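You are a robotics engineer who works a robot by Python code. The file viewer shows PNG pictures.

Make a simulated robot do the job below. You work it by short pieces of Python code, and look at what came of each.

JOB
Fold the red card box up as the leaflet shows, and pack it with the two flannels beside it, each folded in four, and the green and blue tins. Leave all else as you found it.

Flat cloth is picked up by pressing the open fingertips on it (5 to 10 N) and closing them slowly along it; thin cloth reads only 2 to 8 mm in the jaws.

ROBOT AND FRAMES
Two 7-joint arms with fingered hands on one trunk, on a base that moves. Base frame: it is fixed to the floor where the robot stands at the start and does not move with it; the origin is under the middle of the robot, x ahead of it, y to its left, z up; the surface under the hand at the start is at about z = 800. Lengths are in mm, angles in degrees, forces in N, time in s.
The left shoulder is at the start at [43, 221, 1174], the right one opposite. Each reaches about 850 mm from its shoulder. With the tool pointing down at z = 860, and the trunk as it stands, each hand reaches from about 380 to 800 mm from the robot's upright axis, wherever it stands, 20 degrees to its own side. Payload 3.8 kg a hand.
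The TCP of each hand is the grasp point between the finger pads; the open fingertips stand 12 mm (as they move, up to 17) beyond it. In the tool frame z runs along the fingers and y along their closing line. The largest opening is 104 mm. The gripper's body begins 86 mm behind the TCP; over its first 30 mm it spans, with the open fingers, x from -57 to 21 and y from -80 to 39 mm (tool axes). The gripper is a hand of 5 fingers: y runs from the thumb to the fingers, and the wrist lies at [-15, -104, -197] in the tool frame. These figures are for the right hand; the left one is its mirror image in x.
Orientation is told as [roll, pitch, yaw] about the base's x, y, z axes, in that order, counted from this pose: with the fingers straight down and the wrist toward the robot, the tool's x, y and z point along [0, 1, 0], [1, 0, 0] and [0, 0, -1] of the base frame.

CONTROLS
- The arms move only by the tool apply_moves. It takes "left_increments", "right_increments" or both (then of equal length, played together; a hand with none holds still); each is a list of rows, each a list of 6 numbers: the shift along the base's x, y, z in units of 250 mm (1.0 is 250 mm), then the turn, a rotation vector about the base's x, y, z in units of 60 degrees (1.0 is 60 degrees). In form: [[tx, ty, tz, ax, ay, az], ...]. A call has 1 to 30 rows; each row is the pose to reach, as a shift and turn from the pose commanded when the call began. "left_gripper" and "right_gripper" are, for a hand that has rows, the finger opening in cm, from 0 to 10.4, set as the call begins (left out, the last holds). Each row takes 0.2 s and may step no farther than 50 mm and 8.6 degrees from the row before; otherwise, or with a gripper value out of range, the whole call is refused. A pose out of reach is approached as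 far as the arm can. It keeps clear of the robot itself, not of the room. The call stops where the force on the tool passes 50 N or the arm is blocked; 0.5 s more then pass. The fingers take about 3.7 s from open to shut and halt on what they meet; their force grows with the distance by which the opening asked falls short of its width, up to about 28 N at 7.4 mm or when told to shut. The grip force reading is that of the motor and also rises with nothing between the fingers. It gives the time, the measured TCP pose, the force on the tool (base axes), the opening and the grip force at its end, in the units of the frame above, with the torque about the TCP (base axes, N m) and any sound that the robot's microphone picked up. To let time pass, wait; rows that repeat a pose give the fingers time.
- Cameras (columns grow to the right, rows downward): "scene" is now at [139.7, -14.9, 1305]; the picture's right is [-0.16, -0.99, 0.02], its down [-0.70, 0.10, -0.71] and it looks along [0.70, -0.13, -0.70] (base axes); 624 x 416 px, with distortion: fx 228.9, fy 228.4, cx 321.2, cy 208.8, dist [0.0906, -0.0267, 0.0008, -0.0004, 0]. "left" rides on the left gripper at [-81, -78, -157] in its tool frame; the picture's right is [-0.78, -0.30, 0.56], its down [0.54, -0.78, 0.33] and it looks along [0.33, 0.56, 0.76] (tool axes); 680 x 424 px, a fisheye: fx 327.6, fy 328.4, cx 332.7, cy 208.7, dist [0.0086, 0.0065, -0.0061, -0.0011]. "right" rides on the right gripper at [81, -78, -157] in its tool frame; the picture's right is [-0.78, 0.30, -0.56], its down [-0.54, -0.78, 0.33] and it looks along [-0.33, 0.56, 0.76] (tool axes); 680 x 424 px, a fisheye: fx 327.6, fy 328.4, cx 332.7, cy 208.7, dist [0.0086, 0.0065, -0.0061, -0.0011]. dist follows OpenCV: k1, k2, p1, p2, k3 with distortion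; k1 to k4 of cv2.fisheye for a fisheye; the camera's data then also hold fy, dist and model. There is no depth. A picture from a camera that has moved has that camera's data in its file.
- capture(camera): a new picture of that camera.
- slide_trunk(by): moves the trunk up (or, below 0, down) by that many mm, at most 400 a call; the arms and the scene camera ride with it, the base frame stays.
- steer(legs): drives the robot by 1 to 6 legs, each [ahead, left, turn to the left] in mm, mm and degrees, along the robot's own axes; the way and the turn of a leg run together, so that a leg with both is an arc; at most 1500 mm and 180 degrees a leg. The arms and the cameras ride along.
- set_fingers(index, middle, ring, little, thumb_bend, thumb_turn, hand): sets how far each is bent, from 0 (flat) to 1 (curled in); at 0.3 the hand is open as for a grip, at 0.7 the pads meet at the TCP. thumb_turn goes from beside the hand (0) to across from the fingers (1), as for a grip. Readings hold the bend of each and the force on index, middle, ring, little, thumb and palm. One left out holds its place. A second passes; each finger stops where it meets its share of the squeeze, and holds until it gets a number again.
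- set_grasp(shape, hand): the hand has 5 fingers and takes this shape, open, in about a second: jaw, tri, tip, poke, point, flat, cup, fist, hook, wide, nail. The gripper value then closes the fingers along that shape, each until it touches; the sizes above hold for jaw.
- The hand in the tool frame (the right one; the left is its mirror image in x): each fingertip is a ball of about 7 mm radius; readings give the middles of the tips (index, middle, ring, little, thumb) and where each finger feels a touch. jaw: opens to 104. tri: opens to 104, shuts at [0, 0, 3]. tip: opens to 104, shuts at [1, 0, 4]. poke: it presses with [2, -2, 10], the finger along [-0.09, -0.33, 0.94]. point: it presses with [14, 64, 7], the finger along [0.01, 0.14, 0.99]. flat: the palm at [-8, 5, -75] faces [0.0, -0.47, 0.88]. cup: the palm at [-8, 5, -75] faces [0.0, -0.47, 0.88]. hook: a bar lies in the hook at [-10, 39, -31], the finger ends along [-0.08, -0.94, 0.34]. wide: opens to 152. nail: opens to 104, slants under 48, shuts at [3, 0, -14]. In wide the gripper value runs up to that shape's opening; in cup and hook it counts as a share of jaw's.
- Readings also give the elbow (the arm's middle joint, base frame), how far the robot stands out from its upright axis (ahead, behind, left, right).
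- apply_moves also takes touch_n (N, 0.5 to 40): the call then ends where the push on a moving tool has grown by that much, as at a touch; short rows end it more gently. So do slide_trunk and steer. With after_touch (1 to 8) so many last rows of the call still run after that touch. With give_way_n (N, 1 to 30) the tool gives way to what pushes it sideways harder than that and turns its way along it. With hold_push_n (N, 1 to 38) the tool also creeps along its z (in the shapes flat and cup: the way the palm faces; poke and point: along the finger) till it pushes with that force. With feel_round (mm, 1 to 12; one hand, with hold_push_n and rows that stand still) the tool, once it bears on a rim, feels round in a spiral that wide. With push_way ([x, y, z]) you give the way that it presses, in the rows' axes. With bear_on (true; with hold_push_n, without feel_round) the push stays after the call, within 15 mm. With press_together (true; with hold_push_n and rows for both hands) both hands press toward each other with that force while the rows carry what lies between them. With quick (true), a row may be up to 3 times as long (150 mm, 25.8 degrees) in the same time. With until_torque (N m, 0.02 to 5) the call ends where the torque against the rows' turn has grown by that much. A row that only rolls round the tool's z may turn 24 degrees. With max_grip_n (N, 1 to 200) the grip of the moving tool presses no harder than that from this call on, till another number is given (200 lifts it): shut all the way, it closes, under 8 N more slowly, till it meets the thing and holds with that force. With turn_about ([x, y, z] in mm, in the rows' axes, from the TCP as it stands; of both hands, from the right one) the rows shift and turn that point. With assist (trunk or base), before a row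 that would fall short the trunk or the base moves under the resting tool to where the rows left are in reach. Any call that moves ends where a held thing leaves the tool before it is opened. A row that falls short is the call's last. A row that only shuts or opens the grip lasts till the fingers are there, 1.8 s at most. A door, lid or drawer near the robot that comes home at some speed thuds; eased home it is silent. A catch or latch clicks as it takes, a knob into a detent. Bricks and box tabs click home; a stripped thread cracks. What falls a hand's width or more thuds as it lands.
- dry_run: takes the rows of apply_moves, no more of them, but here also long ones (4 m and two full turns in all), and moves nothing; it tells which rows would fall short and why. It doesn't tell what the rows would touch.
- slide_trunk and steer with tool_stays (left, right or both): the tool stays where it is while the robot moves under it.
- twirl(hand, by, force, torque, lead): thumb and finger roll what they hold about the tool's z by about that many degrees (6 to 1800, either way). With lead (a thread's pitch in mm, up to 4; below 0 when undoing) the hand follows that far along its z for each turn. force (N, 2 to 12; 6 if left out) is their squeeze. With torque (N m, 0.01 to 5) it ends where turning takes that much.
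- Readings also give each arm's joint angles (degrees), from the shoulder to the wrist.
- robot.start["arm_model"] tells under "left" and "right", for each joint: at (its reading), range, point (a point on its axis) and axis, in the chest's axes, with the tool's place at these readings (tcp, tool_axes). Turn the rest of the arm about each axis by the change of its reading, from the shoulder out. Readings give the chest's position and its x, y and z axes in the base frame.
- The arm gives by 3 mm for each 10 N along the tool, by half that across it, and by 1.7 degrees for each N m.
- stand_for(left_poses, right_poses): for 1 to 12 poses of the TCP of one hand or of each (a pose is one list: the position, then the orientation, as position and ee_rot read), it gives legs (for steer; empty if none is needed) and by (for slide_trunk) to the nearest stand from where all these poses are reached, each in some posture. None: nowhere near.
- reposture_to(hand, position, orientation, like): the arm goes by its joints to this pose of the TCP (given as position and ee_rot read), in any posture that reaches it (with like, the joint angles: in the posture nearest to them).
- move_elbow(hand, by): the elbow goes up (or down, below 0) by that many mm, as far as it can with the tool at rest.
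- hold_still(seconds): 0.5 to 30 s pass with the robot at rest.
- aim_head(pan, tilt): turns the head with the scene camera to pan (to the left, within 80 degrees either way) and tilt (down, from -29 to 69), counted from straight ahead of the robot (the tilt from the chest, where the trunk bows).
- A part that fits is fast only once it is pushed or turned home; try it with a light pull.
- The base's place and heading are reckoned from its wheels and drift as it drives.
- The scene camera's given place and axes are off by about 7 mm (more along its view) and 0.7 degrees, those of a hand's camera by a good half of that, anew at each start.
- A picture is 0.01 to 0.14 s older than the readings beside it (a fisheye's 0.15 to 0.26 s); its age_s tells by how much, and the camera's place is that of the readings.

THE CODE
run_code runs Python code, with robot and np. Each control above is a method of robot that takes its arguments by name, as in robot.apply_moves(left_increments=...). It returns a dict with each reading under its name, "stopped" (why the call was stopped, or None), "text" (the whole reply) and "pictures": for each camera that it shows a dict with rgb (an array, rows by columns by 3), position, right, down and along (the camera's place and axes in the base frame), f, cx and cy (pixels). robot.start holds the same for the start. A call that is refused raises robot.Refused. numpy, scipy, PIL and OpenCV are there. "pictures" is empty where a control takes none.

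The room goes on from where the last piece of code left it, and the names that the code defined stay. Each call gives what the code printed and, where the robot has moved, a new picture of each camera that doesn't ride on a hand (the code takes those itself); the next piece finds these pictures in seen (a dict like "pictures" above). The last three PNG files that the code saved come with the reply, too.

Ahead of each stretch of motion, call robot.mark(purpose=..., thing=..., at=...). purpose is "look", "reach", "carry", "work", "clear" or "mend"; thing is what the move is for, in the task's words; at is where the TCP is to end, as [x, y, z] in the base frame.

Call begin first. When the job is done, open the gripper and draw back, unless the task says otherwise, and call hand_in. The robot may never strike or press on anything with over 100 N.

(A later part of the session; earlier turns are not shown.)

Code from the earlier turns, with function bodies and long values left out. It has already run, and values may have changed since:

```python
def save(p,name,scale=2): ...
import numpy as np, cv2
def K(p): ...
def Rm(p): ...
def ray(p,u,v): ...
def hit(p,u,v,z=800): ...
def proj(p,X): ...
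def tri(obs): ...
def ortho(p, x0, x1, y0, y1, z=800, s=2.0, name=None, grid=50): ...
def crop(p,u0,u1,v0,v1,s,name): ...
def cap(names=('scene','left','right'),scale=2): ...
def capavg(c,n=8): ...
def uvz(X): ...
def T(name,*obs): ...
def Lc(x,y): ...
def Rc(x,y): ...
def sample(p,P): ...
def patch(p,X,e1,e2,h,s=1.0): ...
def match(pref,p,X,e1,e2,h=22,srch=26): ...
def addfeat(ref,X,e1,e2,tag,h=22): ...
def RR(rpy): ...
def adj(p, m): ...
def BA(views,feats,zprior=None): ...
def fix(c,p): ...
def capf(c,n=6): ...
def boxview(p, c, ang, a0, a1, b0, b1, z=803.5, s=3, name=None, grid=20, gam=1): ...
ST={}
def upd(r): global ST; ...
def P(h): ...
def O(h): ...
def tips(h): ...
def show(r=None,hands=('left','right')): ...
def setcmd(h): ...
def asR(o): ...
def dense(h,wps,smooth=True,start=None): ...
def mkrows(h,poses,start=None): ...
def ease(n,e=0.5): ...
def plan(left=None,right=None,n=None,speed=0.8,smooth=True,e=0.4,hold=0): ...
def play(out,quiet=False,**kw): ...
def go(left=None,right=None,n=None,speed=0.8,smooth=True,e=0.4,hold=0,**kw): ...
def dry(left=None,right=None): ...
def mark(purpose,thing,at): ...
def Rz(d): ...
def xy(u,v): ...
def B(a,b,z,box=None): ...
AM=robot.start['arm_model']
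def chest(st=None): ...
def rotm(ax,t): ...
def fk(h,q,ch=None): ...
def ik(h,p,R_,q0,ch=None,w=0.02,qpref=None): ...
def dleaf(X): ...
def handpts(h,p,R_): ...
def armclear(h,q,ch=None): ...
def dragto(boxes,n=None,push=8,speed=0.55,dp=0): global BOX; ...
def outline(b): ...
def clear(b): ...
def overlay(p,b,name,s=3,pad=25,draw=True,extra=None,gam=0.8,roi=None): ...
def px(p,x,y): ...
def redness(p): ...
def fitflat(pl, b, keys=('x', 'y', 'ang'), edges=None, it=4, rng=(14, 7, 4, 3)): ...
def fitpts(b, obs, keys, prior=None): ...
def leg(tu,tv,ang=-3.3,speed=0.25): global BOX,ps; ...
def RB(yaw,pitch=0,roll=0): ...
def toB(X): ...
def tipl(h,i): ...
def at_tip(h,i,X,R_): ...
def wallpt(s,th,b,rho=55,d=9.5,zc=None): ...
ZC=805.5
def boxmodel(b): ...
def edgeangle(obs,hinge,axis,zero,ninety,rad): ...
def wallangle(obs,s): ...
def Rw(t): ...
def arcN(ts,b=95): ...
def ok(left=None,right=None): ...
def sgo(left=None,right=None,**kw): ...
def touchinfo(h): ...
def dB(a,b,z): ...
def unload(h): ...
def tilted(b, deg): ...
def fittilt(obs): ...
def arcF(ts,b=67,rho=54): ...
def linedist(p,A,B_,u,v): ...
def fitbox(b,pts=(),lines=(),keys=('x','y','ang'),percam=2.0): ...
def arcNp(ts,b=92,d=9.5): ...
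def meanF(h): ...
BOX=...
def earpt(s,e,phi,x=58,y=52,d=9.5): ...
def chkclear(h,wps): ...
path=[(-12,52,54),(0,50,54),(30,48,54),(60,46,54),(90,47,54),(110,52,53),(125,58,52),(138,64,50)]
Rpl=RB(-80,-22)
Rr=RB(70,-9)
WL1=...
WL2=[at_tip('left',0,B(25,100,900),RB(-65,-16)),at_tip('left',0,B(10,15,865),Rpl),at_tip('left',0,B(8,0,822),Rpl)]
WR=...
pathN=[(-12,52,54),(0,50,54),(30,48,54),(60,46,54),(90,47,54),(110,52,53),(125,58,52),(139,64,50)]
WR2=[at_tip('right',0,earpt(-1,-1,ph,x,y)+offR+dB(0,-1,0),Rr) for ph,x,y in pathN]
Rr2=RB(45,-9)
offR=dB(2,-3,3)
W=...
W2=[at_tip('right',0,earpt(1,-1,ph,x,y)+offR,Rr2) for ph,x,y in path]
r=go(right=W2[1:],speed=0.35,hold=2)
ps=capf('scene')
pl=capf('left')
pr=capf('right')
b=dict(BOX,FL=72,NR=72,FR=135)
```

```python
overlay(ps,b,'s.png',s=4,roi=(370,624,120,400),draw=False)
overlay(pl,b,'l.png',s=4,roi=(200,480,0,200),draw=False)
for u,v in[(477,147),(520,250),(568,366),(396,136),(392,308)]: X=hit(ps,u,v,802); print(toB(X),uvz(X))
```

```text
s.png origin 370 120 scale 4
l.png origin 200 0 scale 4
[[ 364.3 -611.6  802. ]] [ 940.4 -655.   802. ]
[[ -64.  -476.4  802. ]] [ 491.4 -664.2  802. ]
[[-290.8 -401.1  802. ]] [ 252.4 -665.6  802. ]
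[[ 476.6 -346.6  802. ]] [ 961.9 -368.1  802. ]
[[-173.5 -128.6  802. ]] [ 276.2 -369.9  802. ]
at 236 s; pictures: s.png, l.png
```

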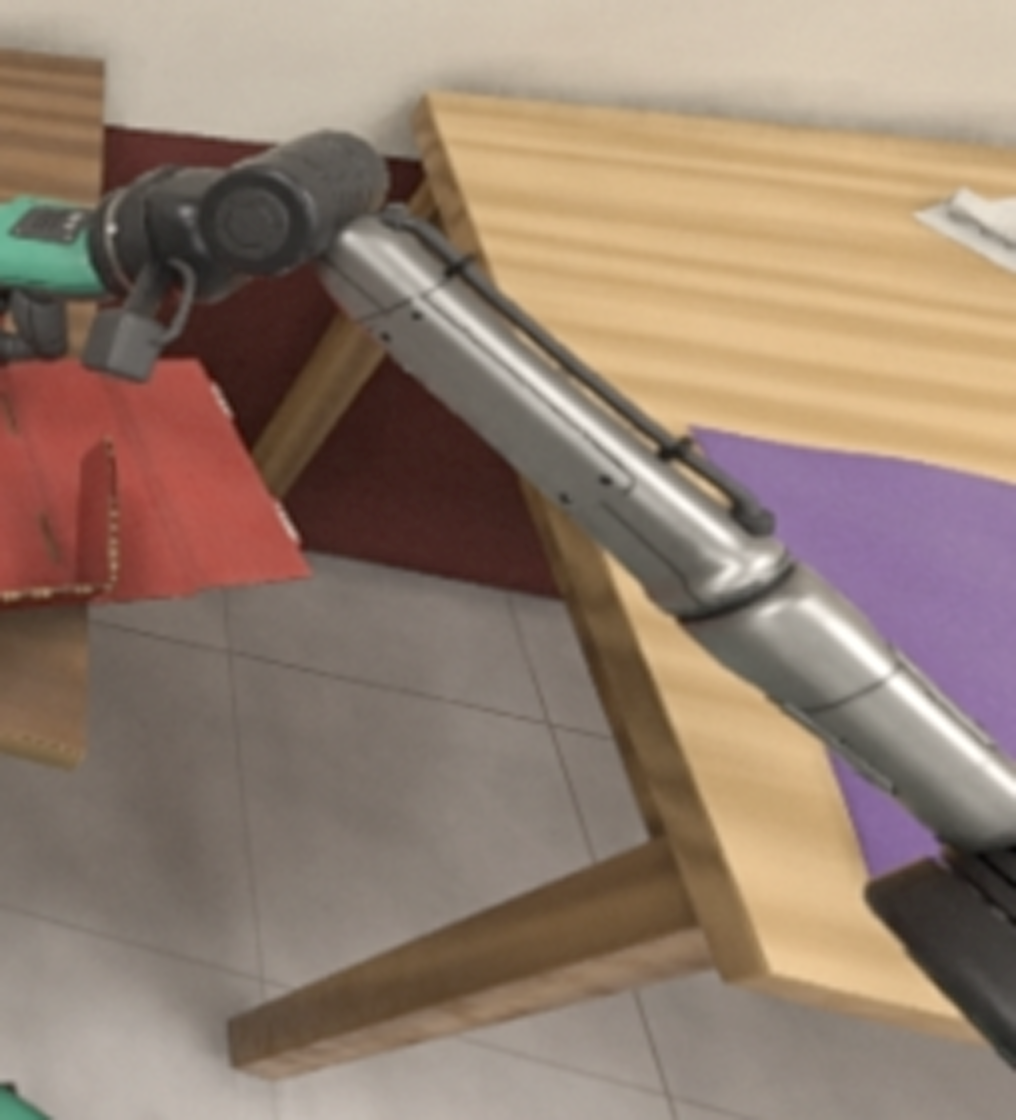

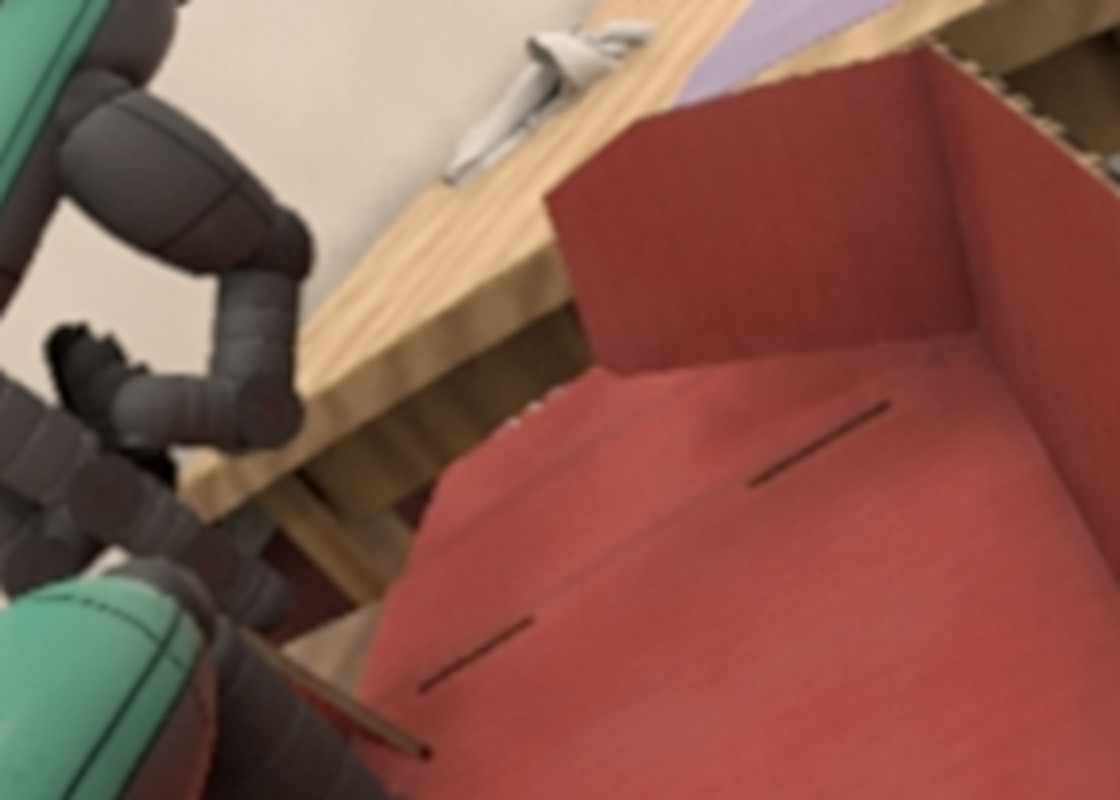

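```python
X,res=tri([px(ps,428,95),px(pl,181,488)]); print(X,toB(X),uvz(X),res)
X2,res=tri([px(ps,918,216),px(pl,446,181)]); print(X2,uvz(X2),res)
for u,v in[(428,95),(490,290),(600,550),(770,976)]:
    _,uu,vv=px(ps,u,v); Y=hit(ps,uu,vv,X[2]); print(toB(Y),uvz(Y))
for u,v in[(181,488),(400,335),(550,240),(990,0)]:
    _,uu,vv=px(pl,u,v); Y=hit(pl,uu,vv,X[2]); print(toB(Y),uvz(Y))
print(ST['right_fingertips'], [k for k in ST if k.startswith('right')])
```

```text
[ 725.89 -916.99  798.75] [[ 385.2 -625.3  798.8]] [ 964.6 -661.3  798.8] [array([0.5, 1. ]), array([-1.5,  0.3])]
[  526.28 -1186.65   806.08] [ 853.7 -978.   806.1] [array([-0.4, -0.9]), array([ 1. , -0.1])]
[[ 391.5 -626.8  798.8]] [ 971.1 -660.7  798.8]
[[ 136.2 -532.9  798.8]] [ 699.1 -653.6  798.8]
[[ -80.7 -465.8  798.8]] [ 472.1 -659.6  798.8]
[[-286.4 -396.5  798.8]] [ 255.1 -659.9  798.8]
[[ 373.7 -613.6  798.8]] [ 950.  -653.9  798.8]
[[ 163.2 -543.2  798.8]] [ 728.  -654.7  798.8]
[[  57.6 -505.7  798.8]] [ 616.  -653.1  798.8]
[[-169.4 -423.3  798.8]] [ 374.6 -647.7  798.8]
[[2.3, 0.0, 3.0], [-8.6, -4.2, -46.8], [-24.8, -6.6, -54.8], [-37.6, -7.7, -62.0], [5.6, -4.0, -41.0]] ['right_position', 'right_ee_rot', 'right_contact_force', 'right_mean force', 'right_moment', 'right_grip_width', 'right_grasp_force', 'right_shape', 'right_bend', 'right_finger forces', 'right_fingertips', 'right_touch', 'right_joint angles', 'right_elbow', "right joints allow a turn about the tool's z of"]
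at 236 s; pictures: none, as the robot has not moved
```

```python
W=[at_tip('right',0,earpt(1,-1,ph,x,y)+offR,Rr2) for ph,x,y in[(125,60,52),(105,56,55),(80,54,62)]]+[at_tip('right',0,B(42,-175,905),RB(52,-11)),(B(15,-270,905),RB(72,-19)),(B(-2,-345,875),RB(88,-26))]
Rt=RB(90,-27)
def SH(s,h,a=0,e=-1): return B(a,e*(144-s),ZC+h)
tipg=np.array([-11,68,0.])
test=[(SH(s,h,8)+offR-RB(90,p_)@tipg,RB(90,p_)) for s,h,p_ in[(-160,10,-27),(-160,-28,-27),(-128,-28,-27),(-110,30,-27),(-60,90,-27),(-10,120,-30),(40,105,-35),(50,45,-10),(20,35,0)]]
print(ok(right=W+test))
q=np.array(ST['right_joint angles'])
for p_,R_ in W[3:]+test:
    q,e_=ik('right',p_,R_,q); _,_,pts_=fk('right',q); X,r_=handpts('right',p_,R_)
    print(np.round(q),round(e_,1),'elb',uvz(pts_[3]),'wr',uvz(pts_[5]),'cam',uvz(X[0]))
```

```text
DRY right hand would fall short: row 7, 8, 9 (row 7: the arm is stretched; short by 32.0 mm and 1.0 degrees; another posture of the arm reaches the last pose; with assist the robot looks for a place from which the rows are in reach)
right fingertips at the last pose, as now bent (base frame): [[326.0, -497.0, 837.0], [337.0, -500.0, 887.0], [353.0, -503.0, 895.0], [366.0, -503.0, 902.0], [322.0, -501.0, 881.0]]
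False
[ 35.  44. -24. 101.  77. -67. -33.] 0.0 elb [ 204.8 -666.4  996.9] wr [ 465.1 -483.2 1081.8] cam [ 385.5 -419.8 1047.2]
[ 34.  44. -12.  82. 100. -85. -70.] 0.0 elb [ 200.1 -674.7 1000.2] wr [ 517.2 -606.1 1057.6] cam [ 420.6 -569.2 1028.1]
[  50.   40.  -16.   46.  101. -109. -100.] 0.0 elb [ 248.4 -645.3 1029. ] wr [ 574.3 -688.3 1006.6] cam [ 470.3 -676.2  981.9]
[  63.   32.  -25.   11.   92. -107. -126.] 13.3 elb [ 287.5 -600.2 1058.3] wr [ 571.  -704.7  927.1] cam [ 484.6 -700.3  892.1]
[  60.   32.  -23.   11.   91. -102. -129.] 23.2 elb [ 281.5 -598.2 1044.8] wr [ 558.1 -700.7  898.1] cam [ 484.6 -700.3  854.1]
[  59.   29.  -23.   11.   90. -103. -127.] 12.5 elb [ 283.3 -586.1 1040.4] wr [ 562. -675.  889.] cam [ 474.3 -670.   854.1]
[  50.   34.  -18.   35.   96. -106. -110.] 0.0 elb [ 257.2 -615.  1017.1] wr [ 573.1 -661.7  936. ] cam [ 468.5 -652.9  912.1]
[  41.   36.  -14.   62.  102. -103.  -91.] 0.0 elb [ 228.2 -633.8  994.6] wr [ 557.  -614.3  996. ] cam [ 452.5 -605.5  972.1]
[ 38.  34. -13.  72. 104. -99. -83.] 0.0 elb [ 219.4 -626.9  981.2] wr [ 542.5 -571.5 1013.2] cam [ 437.6 -561.6  991.5]
[ 34.  29. -14.  73. 104. -95. -84.] 0.0 elb [ 208.5 -606.4  960.6] wr [ 528.6 -530.2  976.3] cam [ 423.1 -518.7  958.4]
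[ 37.  32. -23.  84.  86. -91. -74.] 0.0 elb [ 215.9 -615.6  971.4] wr [ 509.2 -473.1 1017.9] cam [ 407.6 -472.6  982.8]
[ 40.  35. -26.  86.  80. -93. -71.] 0.0 elb [ 223.3 -626.   984.3] wr [ 508.7 -471.5 1040.8] cam [ 409.1 -477.3 1000.5]
at 236 s; pictures: scene
```

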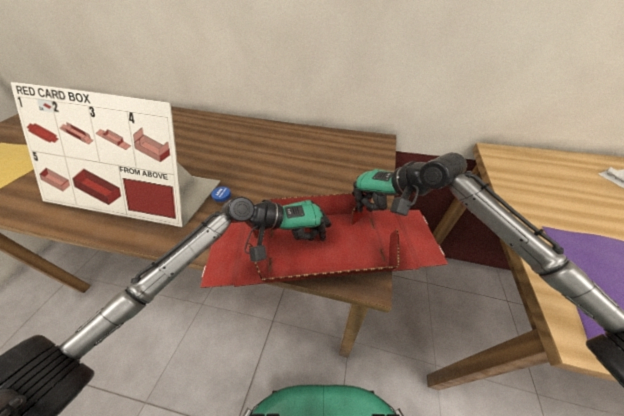

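```python
W=[at_tip('right',0,earpt(1,-1,ph,x,y)+offR,Rr2) for ph,x,y in[(125,60,52),(105,56,55),(80,54,62)]]+[at_tip('right',0,B(42,-175,905),RB(50,-11)),(B(5,-270,905),RB(60,-19)),(B(-28,-345,875),RB(68,-26))]
test=[(SH(s,h,8)+offR-RB(y_,p_)@tipg,RB(y_,p_)) for s,h,y_,p_ in[(-163,10,70,-27),(-163,-28,70,-27),(-130,-28,72,-27),(-110,30,78,-27),(-60,90,86,-27),(-10,120,90,-30),(40,105,90,-35),(50,45,90,-10),(20,35,90,0)]]
print(ok(right=W+test))
q=np.array(ST['right_joint angles'])
for p_,R_ in W[3:]+test:
    q,e_=ik('right',p_,R_,q); _,_,pts_=fk('right',q); X,r_=handpts('right',p_,R_)
    print(np.round(q),round(e_,1),'elb',uvz(pts_[3]),'wr',uvz(pts_[5]),'cam',uvz(X[0]),'thumb',uvz(p_+R_@[0,-76,-45]))
print(AM['right']['range'])
```

```text
True
[ 35.  44. -25. 102.  76. -66. -30.] 0.0 elb [ 202.6 -669.1  997.2] wr [ 460.3 -482.1 1081.8] cam [ 383.  -415.9 1047.2] thumb [ 466.9 -423.6  937.6]
[ 22.  48.  -5.  94.  97. -74. -59.] 0.0 elb [ 162.8 -697.6  992.7] wr [ 473.5 -609.3 1057.6] cam [ 386.7 -553.2 1028.1] thumb [ 473.6 -531.4  922.8]
[ 21.  47.   1.  76. 108. -88. -82.] 0.0 elb [ 159.1 -699.3  991.9] wr [ 488.1 -709.1 1006.6] cam [ 394.5 -662.2  981.9] thumb [ 478.3 -616.1  882.1]
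[  30.   41.   -5.   53.  103.  -92. -100.] 0.0 elb [ 190.  -666.6  984.1] wr [ 506.8 -726.1  916. ] cam [ 411.6 -682.1  892.1] thumb [ 493.8 -631.3  793.2]
[  34.   38.   -8.   43.  101.  -92. -107.] 0.0 elb [ 203.8 -650.7  983.2] wr [ 506.8 -726.1  878. ] cam [ 411.6 -682.1  854.1] thumb [ 493.8 -631.3  755.2]
[  30.   37.   -8.   50.  101.  -90. -104.] 0.0 elb [ 192.4 -648.2  971.9] wr [ 504.7 -694.8  878. ] cam [ 408.  -654.1  854.1] thumb [ 488.4 -600.5  755.2]
[ 32.  39.  -9.  59. 102. -94. -96.] 0.0 elb [ 197.9 -654.7  981.1] wr [ 523.6 -673.7  936. ] cam [ 423.3 -643.4  912.1] thumb [ 497.6 -581.7  813.2]
[ 36.  38. -12.  68. 103. -99. -88.] 0.0 elb [ 212.6 -645.8  987.5] wr [ 540.8 -619.5  996. ] cam [ 437.2 -603.4  972.1] thumb [ 502.2 -532.   873.2]
[ 38.  34. -13.  72. 105. -99. -83.] 0.0 elb [ 219.5 -628.5  982.3] wr [ 542.5 -571.5 1013.2] cam [ 437.6 -561.6  991.5] thumb [ 495.9 -480.9  895.5]
[ 35.  29. -14.  73. 105. -94. -84.] 0.0 elb [ 208.8 -608.2  961.7] wr [ 528.6 -530.2  976.3] cam [ 423.1 -518.7  958.4] thumb [ 478.7 -430.3  867.8]
[ 37.  33. -24.  84.  86. -90. -74.] 0.0 elb [ 216.4 -617.2  972.8] wr [ 509.2 -473.1 1017.9] cam [ 407.6 -472.6  982.8] thumb [ 477.4 -426.4  872.8]
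[ 40.  36. -27.  86.  80. -93. -71.] 0.0 elb [ 223.8 -627.5  985.8] wr [ 508.7 -471.5 1040.8] cam [ 409.1 -477.3 1000.5] thumb [ 485.2 -449.5  888.5]
[[-66.0, 170.0], [-23.0, 147.0], [-147.0, 147.0], [2.0, 144.0], [-164.0, 164.0], [-115.0, 115.0], [-172.0, 172.0]]
at 236 s; pictures: scene
```

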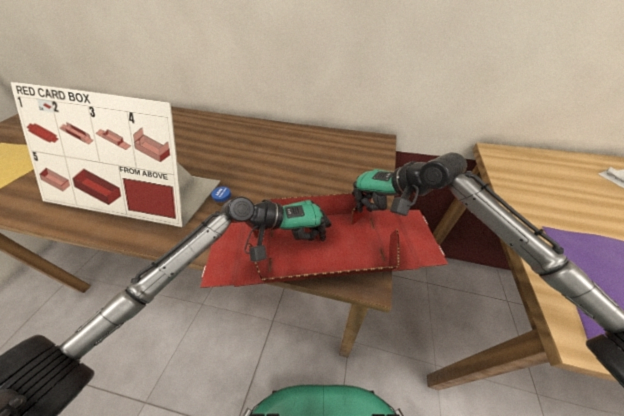

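```python
tipg=np.array([-11,59,4.])
W[-1]=(SH(-163,45,8)+offR-RB(68,-28)@tipg,RB(68,-28))
print(toB(W[-1][0]))
mark('reach','right end wall of the red card box',W[-1][0])
r=sgo(right=W,speed=0.6,quiet=True)
r=upd(robot.set_grasp(shape='jaw',hand='right')); setcmd('right'); show(r)
print(ST['right_fingertips'],ST['right_bend']); print(toB(tips('right')))
ps=capf('scene'); pl=capf('left'); pr=capf('right')
b=dict(BOX,FL=72,NR=72,FR=72)
overlay(ps,b,'s.png',s=0,pad=50); overlay(pl,b,'l.png',s=0); overlay(pr,b,'r.png',s=0)
```

```text
[[ -20.4 -355.9  829.3]]
t 239.3 stopped: None | base [-139.7, -275.4, -4.7] chest [-138.4, -270.9, 1179.5]
  left [334.9, -299.0, 814.2] [0.3, -22.5, -78.7] F [-2.4, 3.6, 14.7] w 0.0 poke ff [14.5, 0.0, 0.0, 0.1, 0.0, 0.0] elb [53.9, 71.0, 945.9] q [29.7, 31.2, -38.4, 96.3, 81.2, -51.2, -51.9]
  right [312.9, -658.3, 826.1] [0.1, -27.4, 69.1] F [0.3, 0.1, -1.1] w 94.9 jaw ff [0.0, 0.0, 0.1, 0.0, 0.1, 0.0] elb [-41.1, -715.1, 995.9] q [25.1, 47.9, -8.2, 64.9, 112.6, -85.4, -92.3]
   > left_touch: [[-4.9, 4.4, 11.2], -, -, -, -]
[[5.0, 52.5, 5.0], [-11.0, 51.6, 4.0], [-28.3, 50.0, 1.5], [-42.8, 48.8, -14.9], [0.0, -56.4, 3.4]] [0.34, 0.35, 0.36, 0.4, 0.34, 0.98]
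[[  -6.9 -308.8  845.8]
 [   7.4 -316.1  846.3]
 [  22.4 -325.   847.7]
 [  32.6 -338.5  861.7]
 [ -39.4 -400.8  797.1]]
s.png origin 146 141 scale 4
l.png origin 75 0 scale 2
r.png origin 173 0 scale 4
at 240 s; pictures: scene, s.png, l.png, r.png
```

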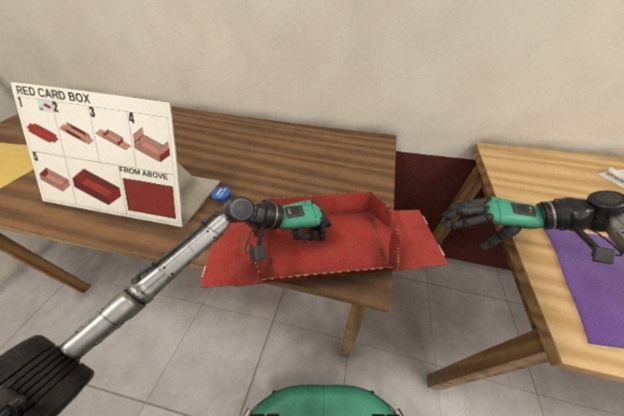

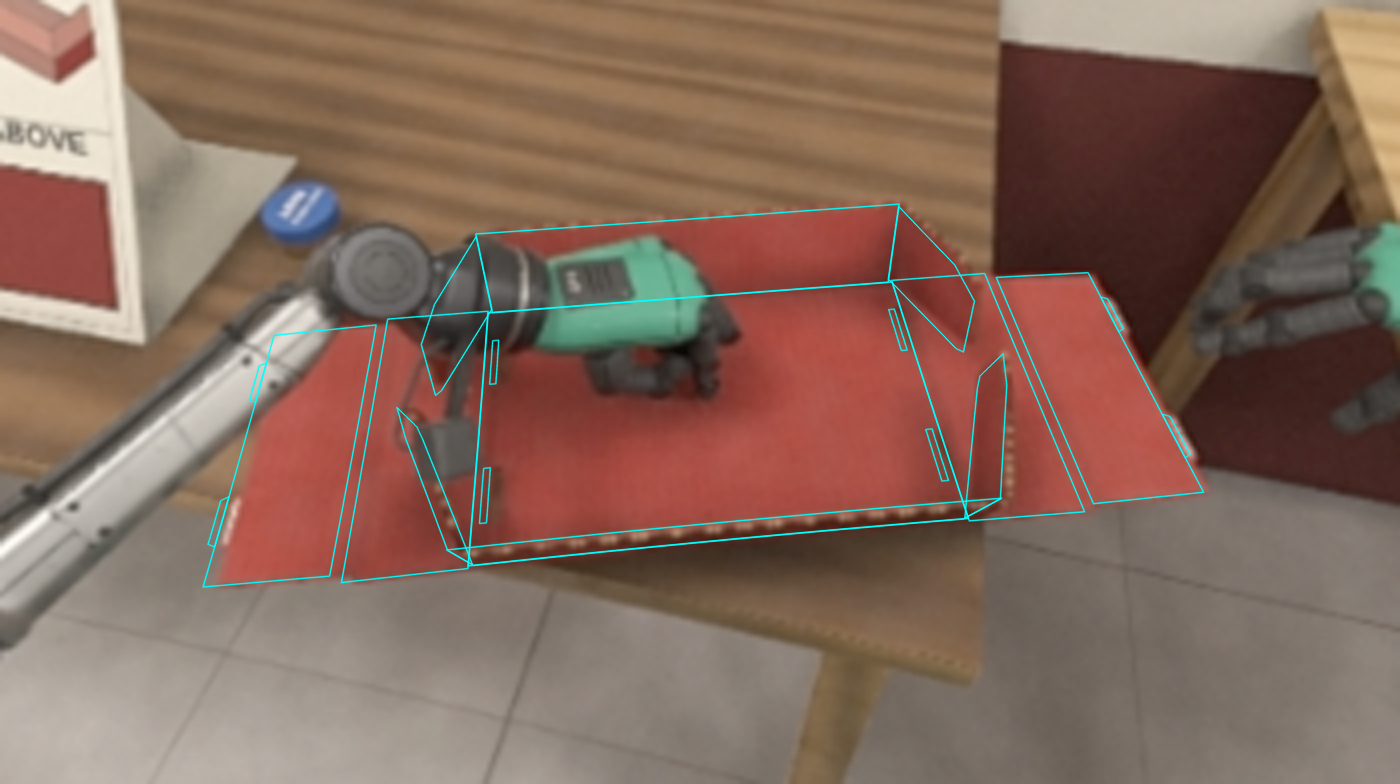

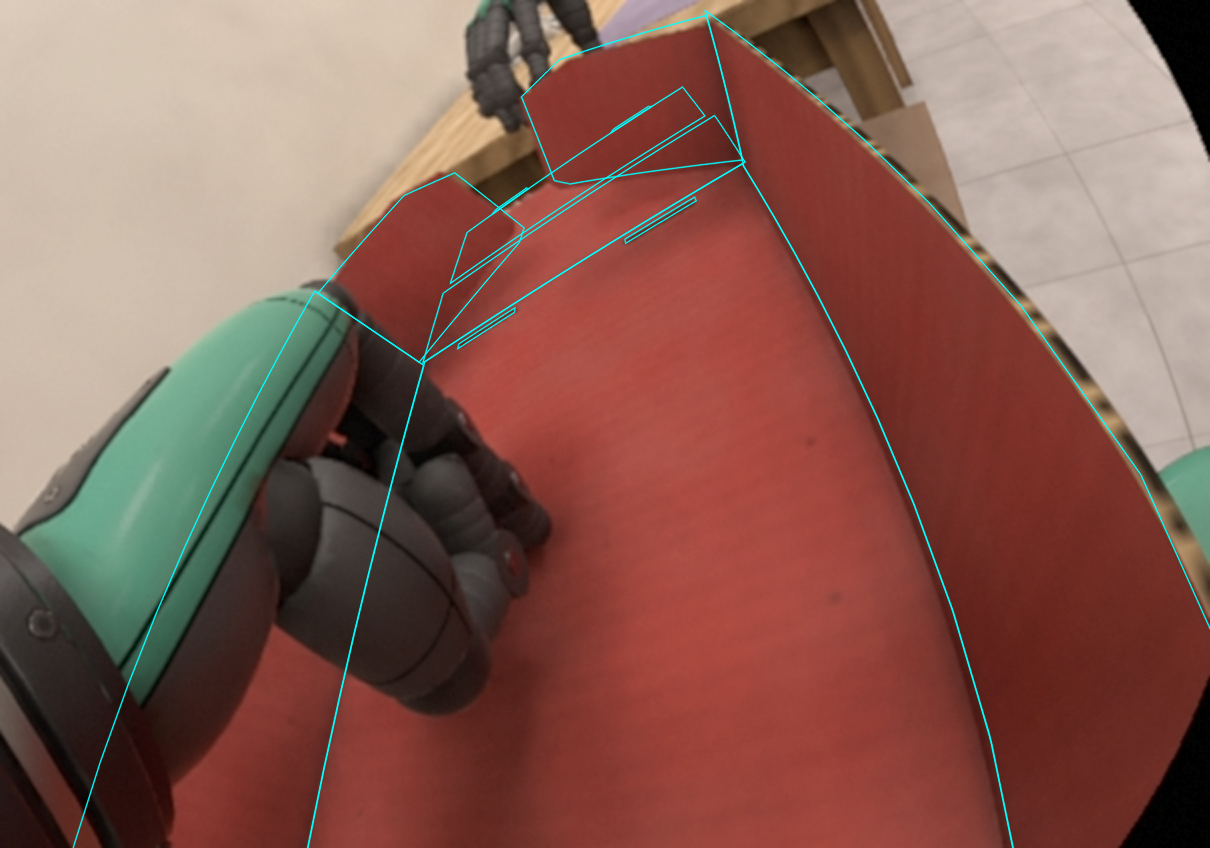

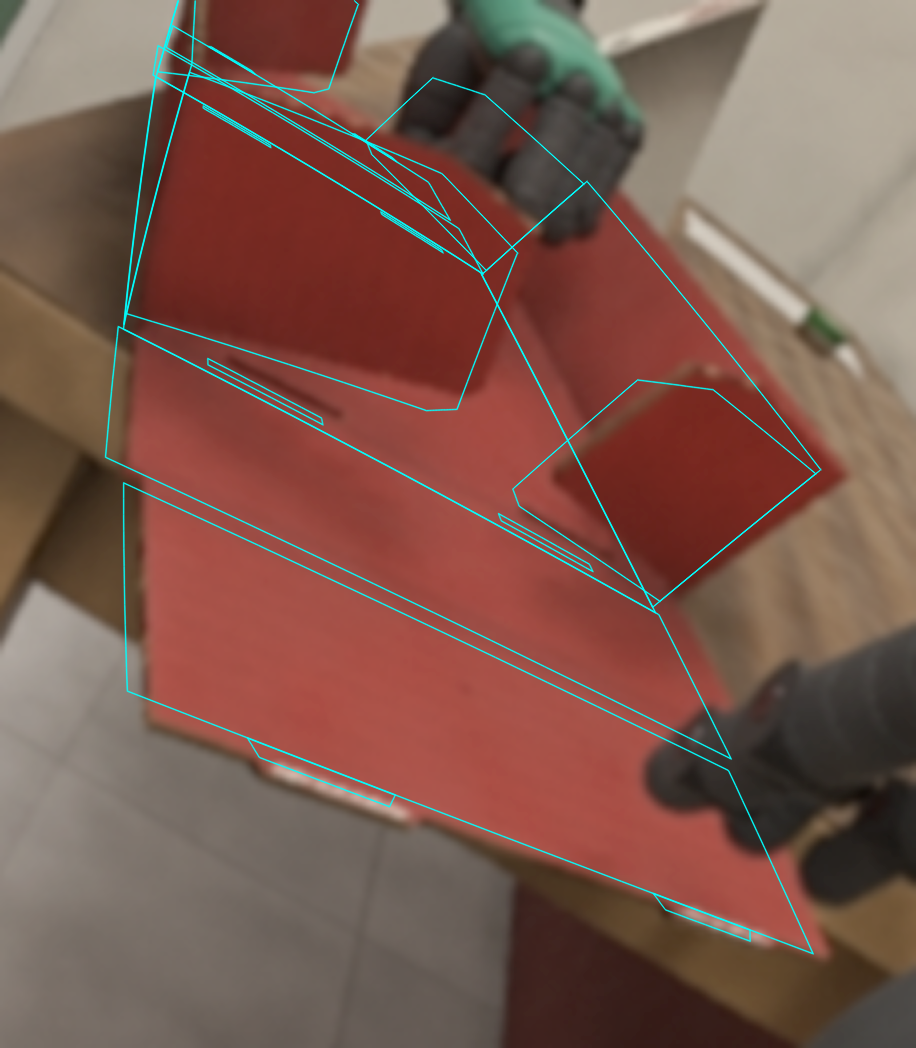

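```python
BOX.update(FL=70,NR=72,FR=70,N=72.5)
offR=dB(4,-3,3)
IDX=np.array([6,59,3.])
def ftip(s,h,yaw,pitch,a=-10,tl=IDX,e=-1,off=None):
    R_=RB(yaw,pitch); return (SH(s,h,a,e)+(offR if off is None else off)-R_@tl,R_)
W1=[ftip(-160,10,70,-28),ftip(-159,-28,70,-29),ftip(-132,-31,73,-29)]
W2=[ftip(-122,-3,77,-29),ftip(-111,27,81,-28),ftip(-92,56,85,-27)]
print(ok(right=W1+W2))
for p_,R_ in W1: print(uvz(p_+R_@[0,-68,-40]),uvz(p_+R_@[81,-78,-157]),uvz(p_+R_@[-15,-104,-197]))
mark('reach','right end wall of the red card box',W1[-1][0])
r=go(right=W1,speed=0.5,right_gripper=10.4,quiet=True); show(r,('right',)); touchinfo('right')
if not r['stopped'] and np.linalg.norm(ST['right_contact_force'])<4:
    mark('work','right end wall of the red card box',W2[-1][0])
    r=go(right=W2,speed=0.3); touchinfo('right')
ps=capf('scene'); pl=capf('left'); pr=capf('right')
b=dict(BOX,R=35)
overlay(ps,b,'s.png',s=0,pad=50); overlay(pl,b,'l.png',s=0); overlay(pr,b,'r.png',s=0)
```

```text
True
[ 495.  -617.6  796.8] [ 412.6 -679.5  895.5] [ 507.6 -723.4  918.6]
[ 494.7 -616.3  756.5] [ 412.2 -679.9  854. ] [ 507.2 -724.2  876.4]
[ 492.9 -590.3  753.5] [ 413.9 -658.2  851. ] [ 511.1 -697.5  873.4]
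t 243.0 stopped: None | base [-139.7, -275.5, -4.7] chest [-138.3, -271.3, 1179.5]
  right [317.1, -633.8, 750.5] [0.0, -29.2, 74.6] F [0.8, -1.5, -1.3] w 96.5 jaw ff [0.0, 1.1, 0.0, 0.0, 0.1, 0.0] elb [5.1, -680.0, 980.7] q [34.1, 38.2, -14.2, 44.8, 107.1, -90.4, -107.3]
   > left_touch: [[-4.5, 4.1, 11.2], -, -, -, -]
   > right_touch: [-, [-8.5, 71.9, -30.8], -, -, -]
   > right joints allow a turn about the tool's z of: [70.0, -20.0]
right finger 1 touch at [   5.9 -288.4  812.5] tip [   9.8 -284.2  775.4] offset(tool) [  2.5  13.6 -34.9] N 1.1
t 244.9 stopped: None | base [-139.7, -275.5, -4.7] chest [-138.0, -271.6, 1178.2]
  right [327.4, -595.4, 840.0] [-0.2, -27.0, 87.0] F [0.6, -1.2, -1.7] w 96.5 jaw ff [0.1, 1.2, 0.0, 0.0, 0.0, 0.0] elb [17.1, -689.8, 999.1] q [39.4, 41.0, -18.4, 59.2, 107.5, -97.1, -95.6]
   > left_touch: [[-5.1, 3.1, 11.0], -, -, -, -]
   > right_touch: [-, [-9.5, 71.9, -38.0], -, -, -]
   > right joints allow a turn about the tool's z of: [250.0, -80.0]
right finger 1 touch at [   8.2 -247.5  906.5] tip [  10.4 -239.7  863.1] offset(tool) [  1.4  12.6 -42.3] N 1.2
s.png origin 145 138 scale 4
l.png origin 75 0 scale 2
r.png origin 200 4 scale 4
at 245 s; pictures: scene, s.png, l.png, r.png
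```

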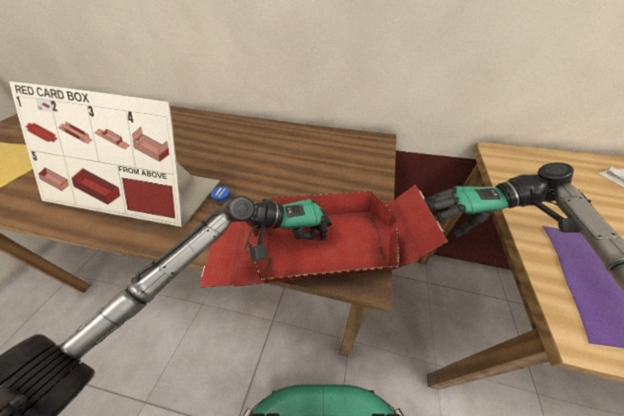

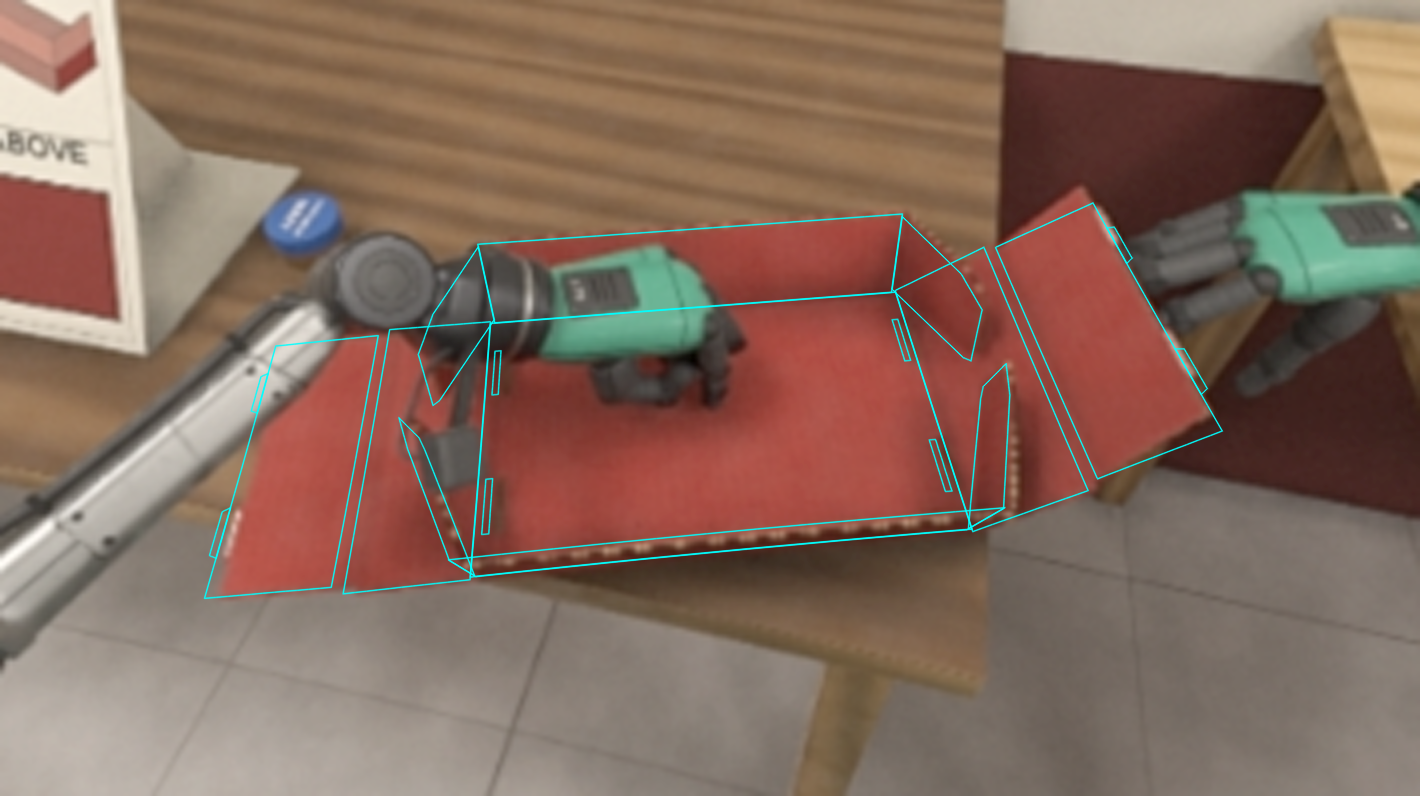

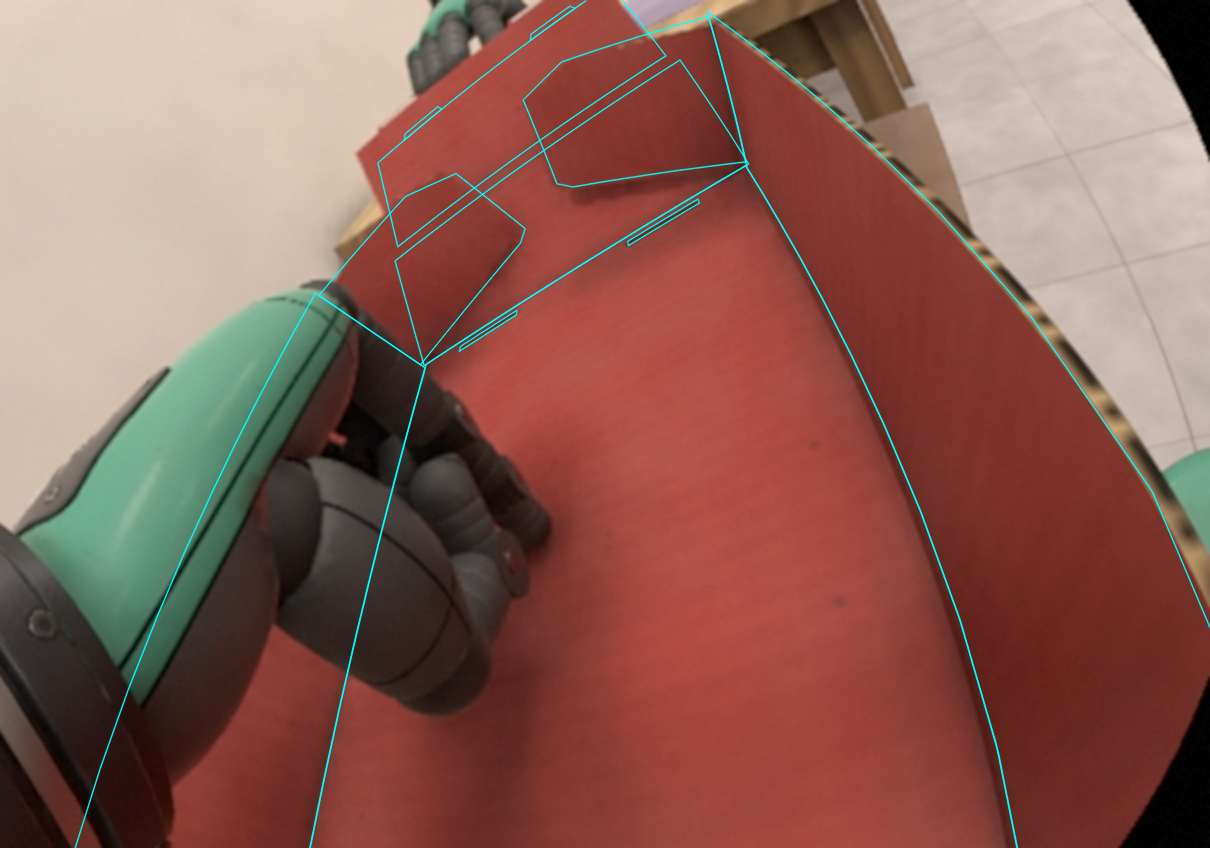

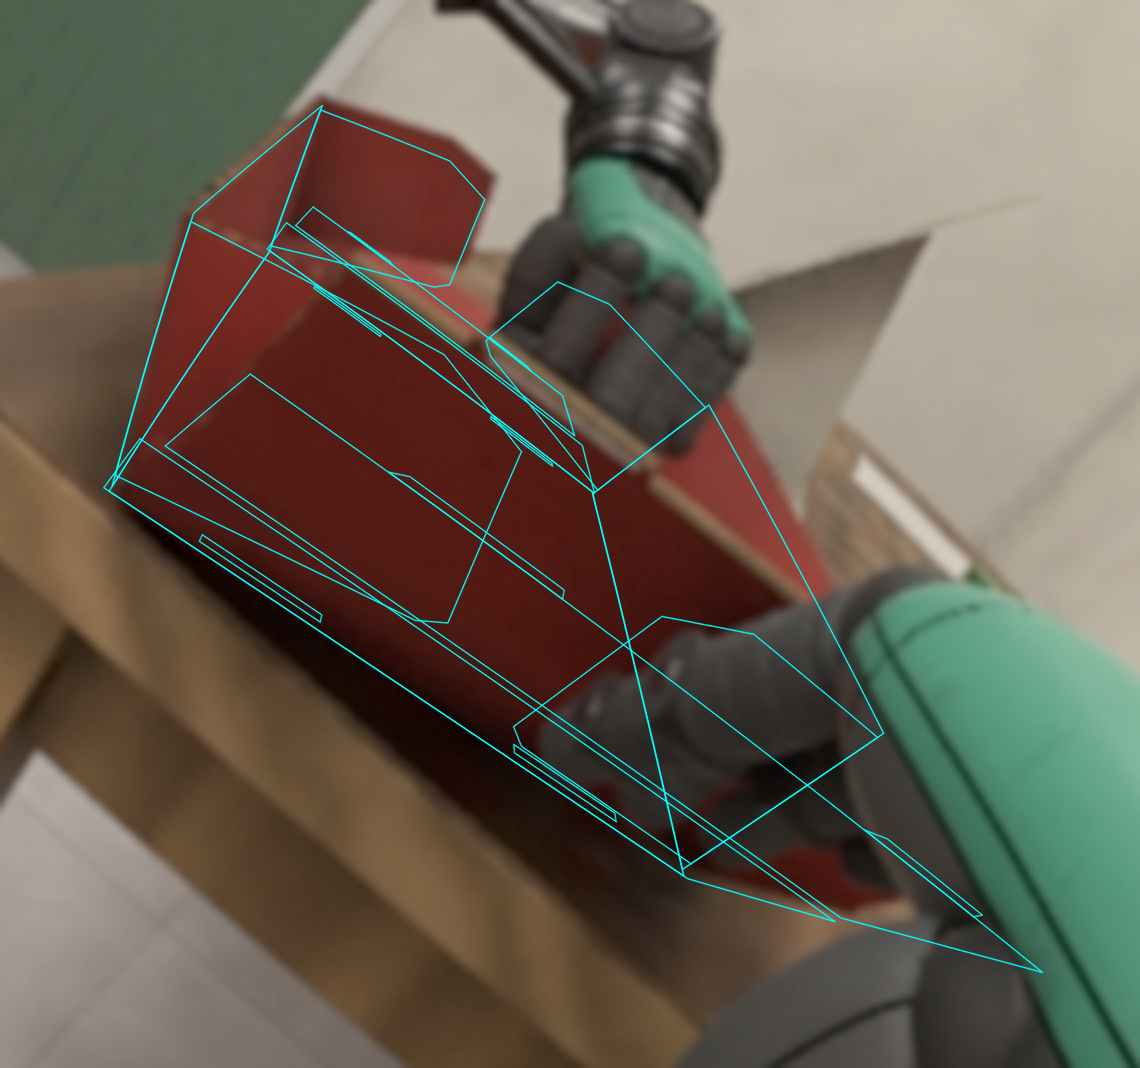

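```python
overlay(ps,b,'s.png',s=8,roi=(360,470,165,285),draw=False)
overlay(pr,b,'r.png',s=0,draw=False)
b=dict(BOX,R=40,IR=8)
print(toB(boxmodel(b)['IR']))
overlay(pl,b,'l.png',s=4,roi=(220,480,0,200))
```

```text
s.png origin 360 165 scale 8
r.png origin 200 4 scale 4
[[  89.  -201.1  854.1]
 [  87.  -245.3  903.1]
 [ -87.  -245.3  903.1]
 [ -89.  -201.1  854.1]]
l.png origin 220 0 scale 4
at 245 s; pictures: s.png, r.png, l.png
```

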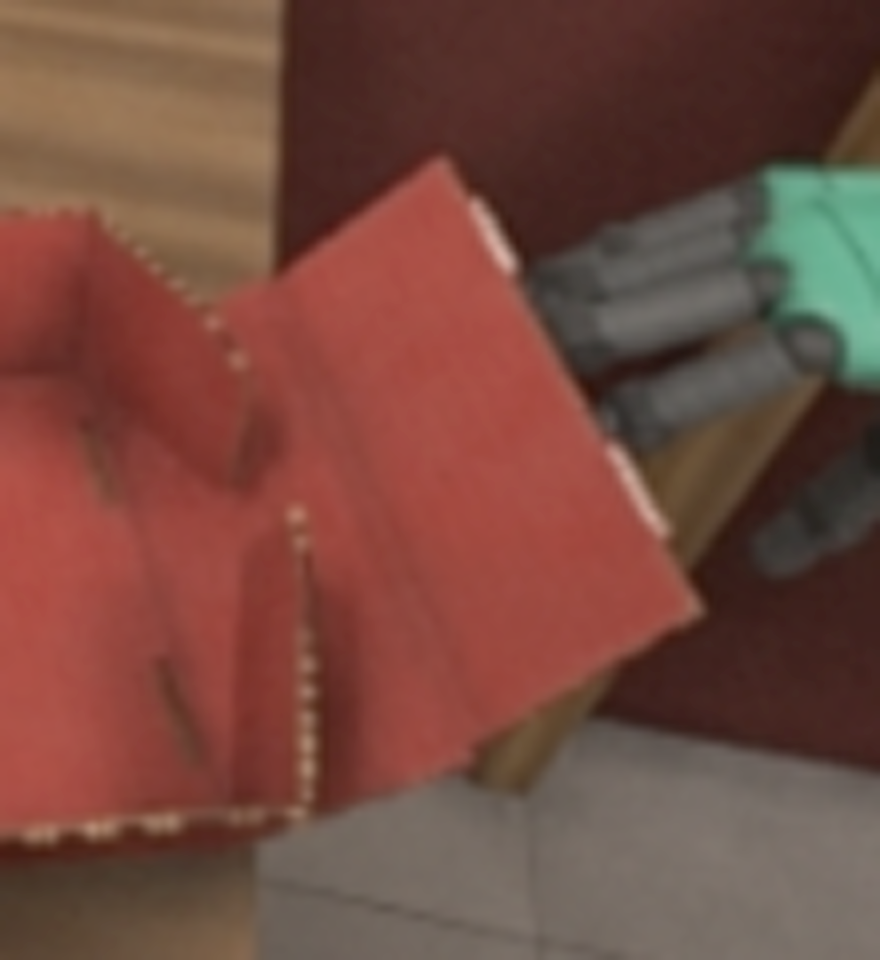

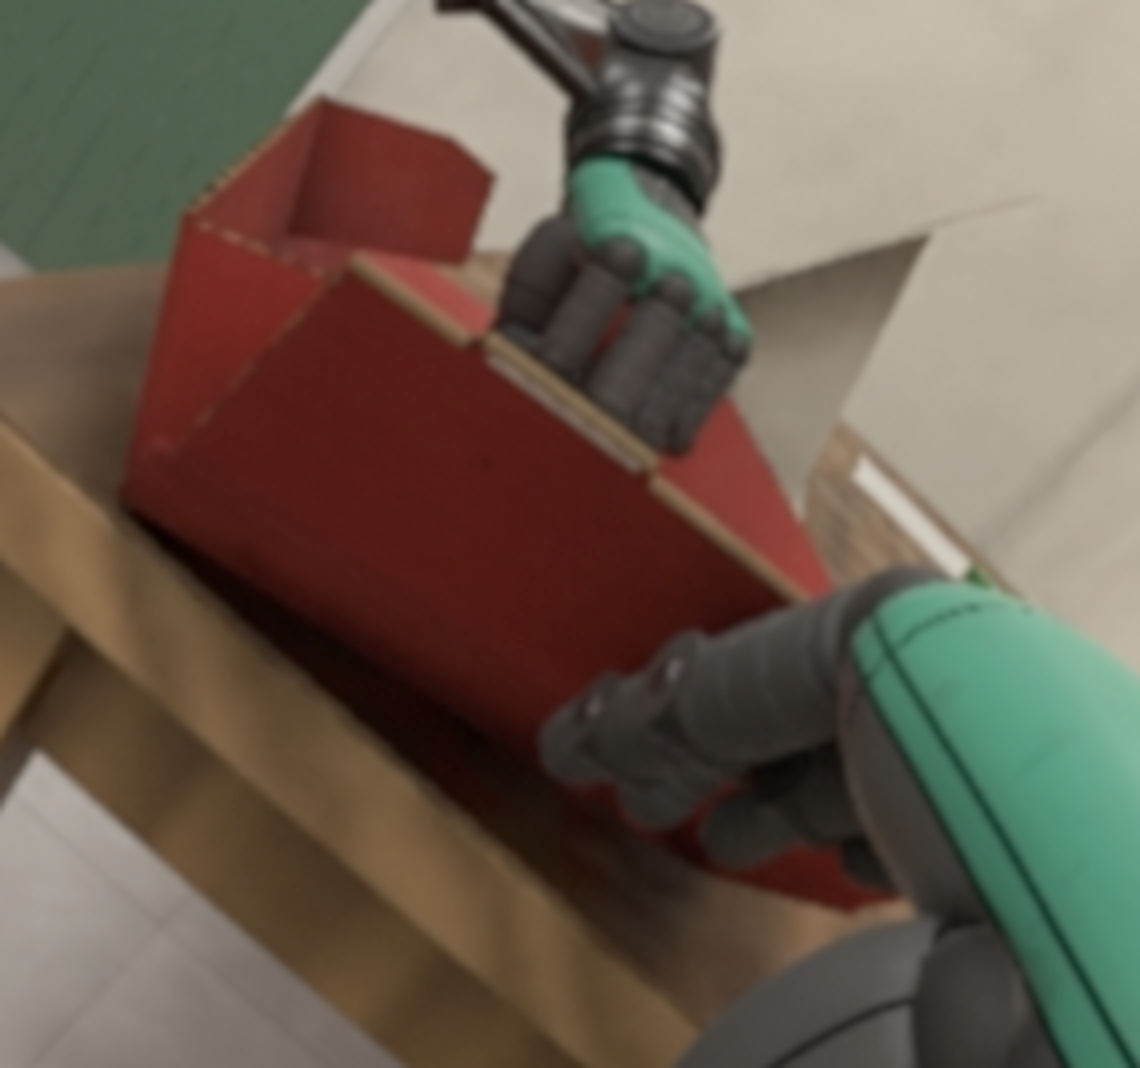

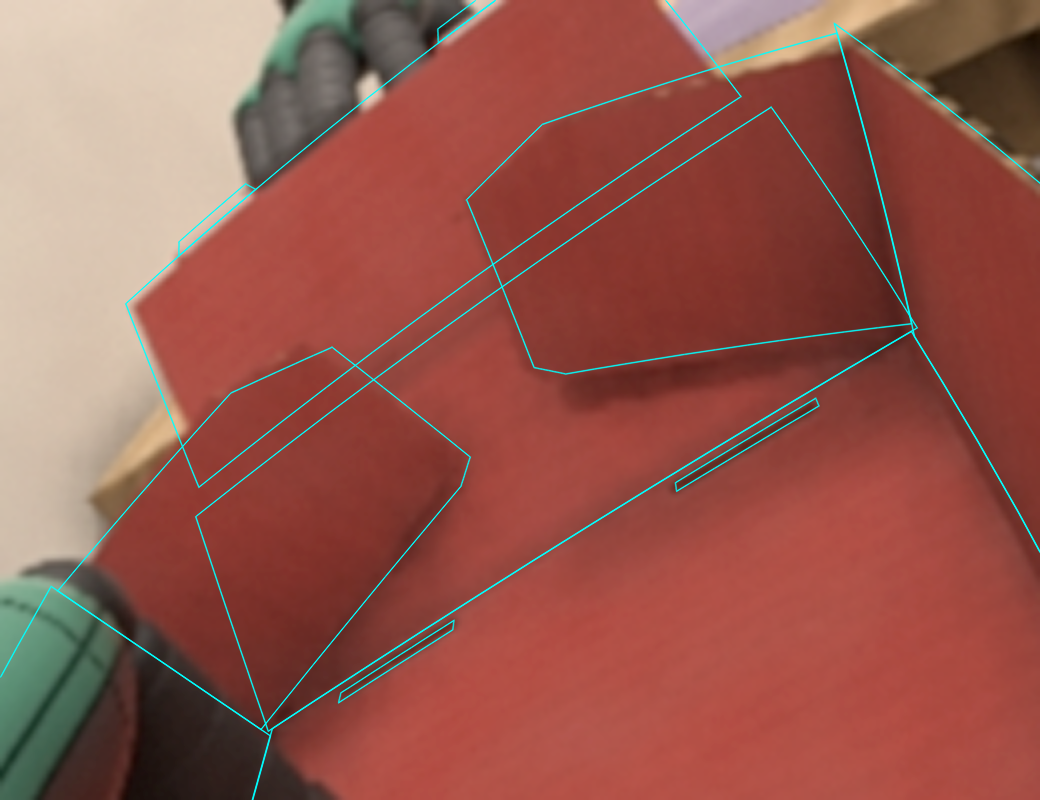

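```python
pts=[(('IR',1),px(ps,442,156)),(('IR',2),px(ps,702,608)),(('R',2),px(ps,470,765)),(('IR',1),px(pl,133,305)),(('IR',2),px(pr,355,258)),(('R',2),px(pr,148,448)),(('R',3),px(pr,124,492)),(('N',2),px(pr,186,215)),(('N',2),px(ps,303,815)),(('F',2),px(ps,90,210))]
lines=[(('R',1,2),px(ps,330,430)),(('R',1,2),px(ps,400,610)),(('R',0,3),px(ps,165,600)),(('IR',0,3),px(ps,355,430)),(('IR',0,3),px(ps,440,640))]
b2=fitbox(dict(BOX,R=35,IR=15),pts,lines,keys=('R','IR','N','F'),percam=4)
overlay(ps,b2,'s.png',s=8,roi=(360,470,165,285)); overlay(pr,b2,'r.png',s=4,roi=(200,485,4,271))
```

```text
{'R': 33.6, 'IR': 22.5, 'N': 68.5, 'F': 79.7} off {'left': [-2.1, -1.0, -1.5], 'right': [3.0, 2.3, 0.3], 'scene': [0.1, -3.3, 1.2]} res [-0.2 -0.5 -0.4  0.5  0.1 -0.1 -0.2  0.   0.2  0.4  0.8  0.4 -1.8 -0.5  0.2 -0.7  0.6 -0.   0.6 -0.3  0.6 -0.4  1.   0.6 -0.4]
s.png origin 360 165 scale 8
r.png origin 200 4 scale 4
at 245 s; pictures: s.png, r.png
```

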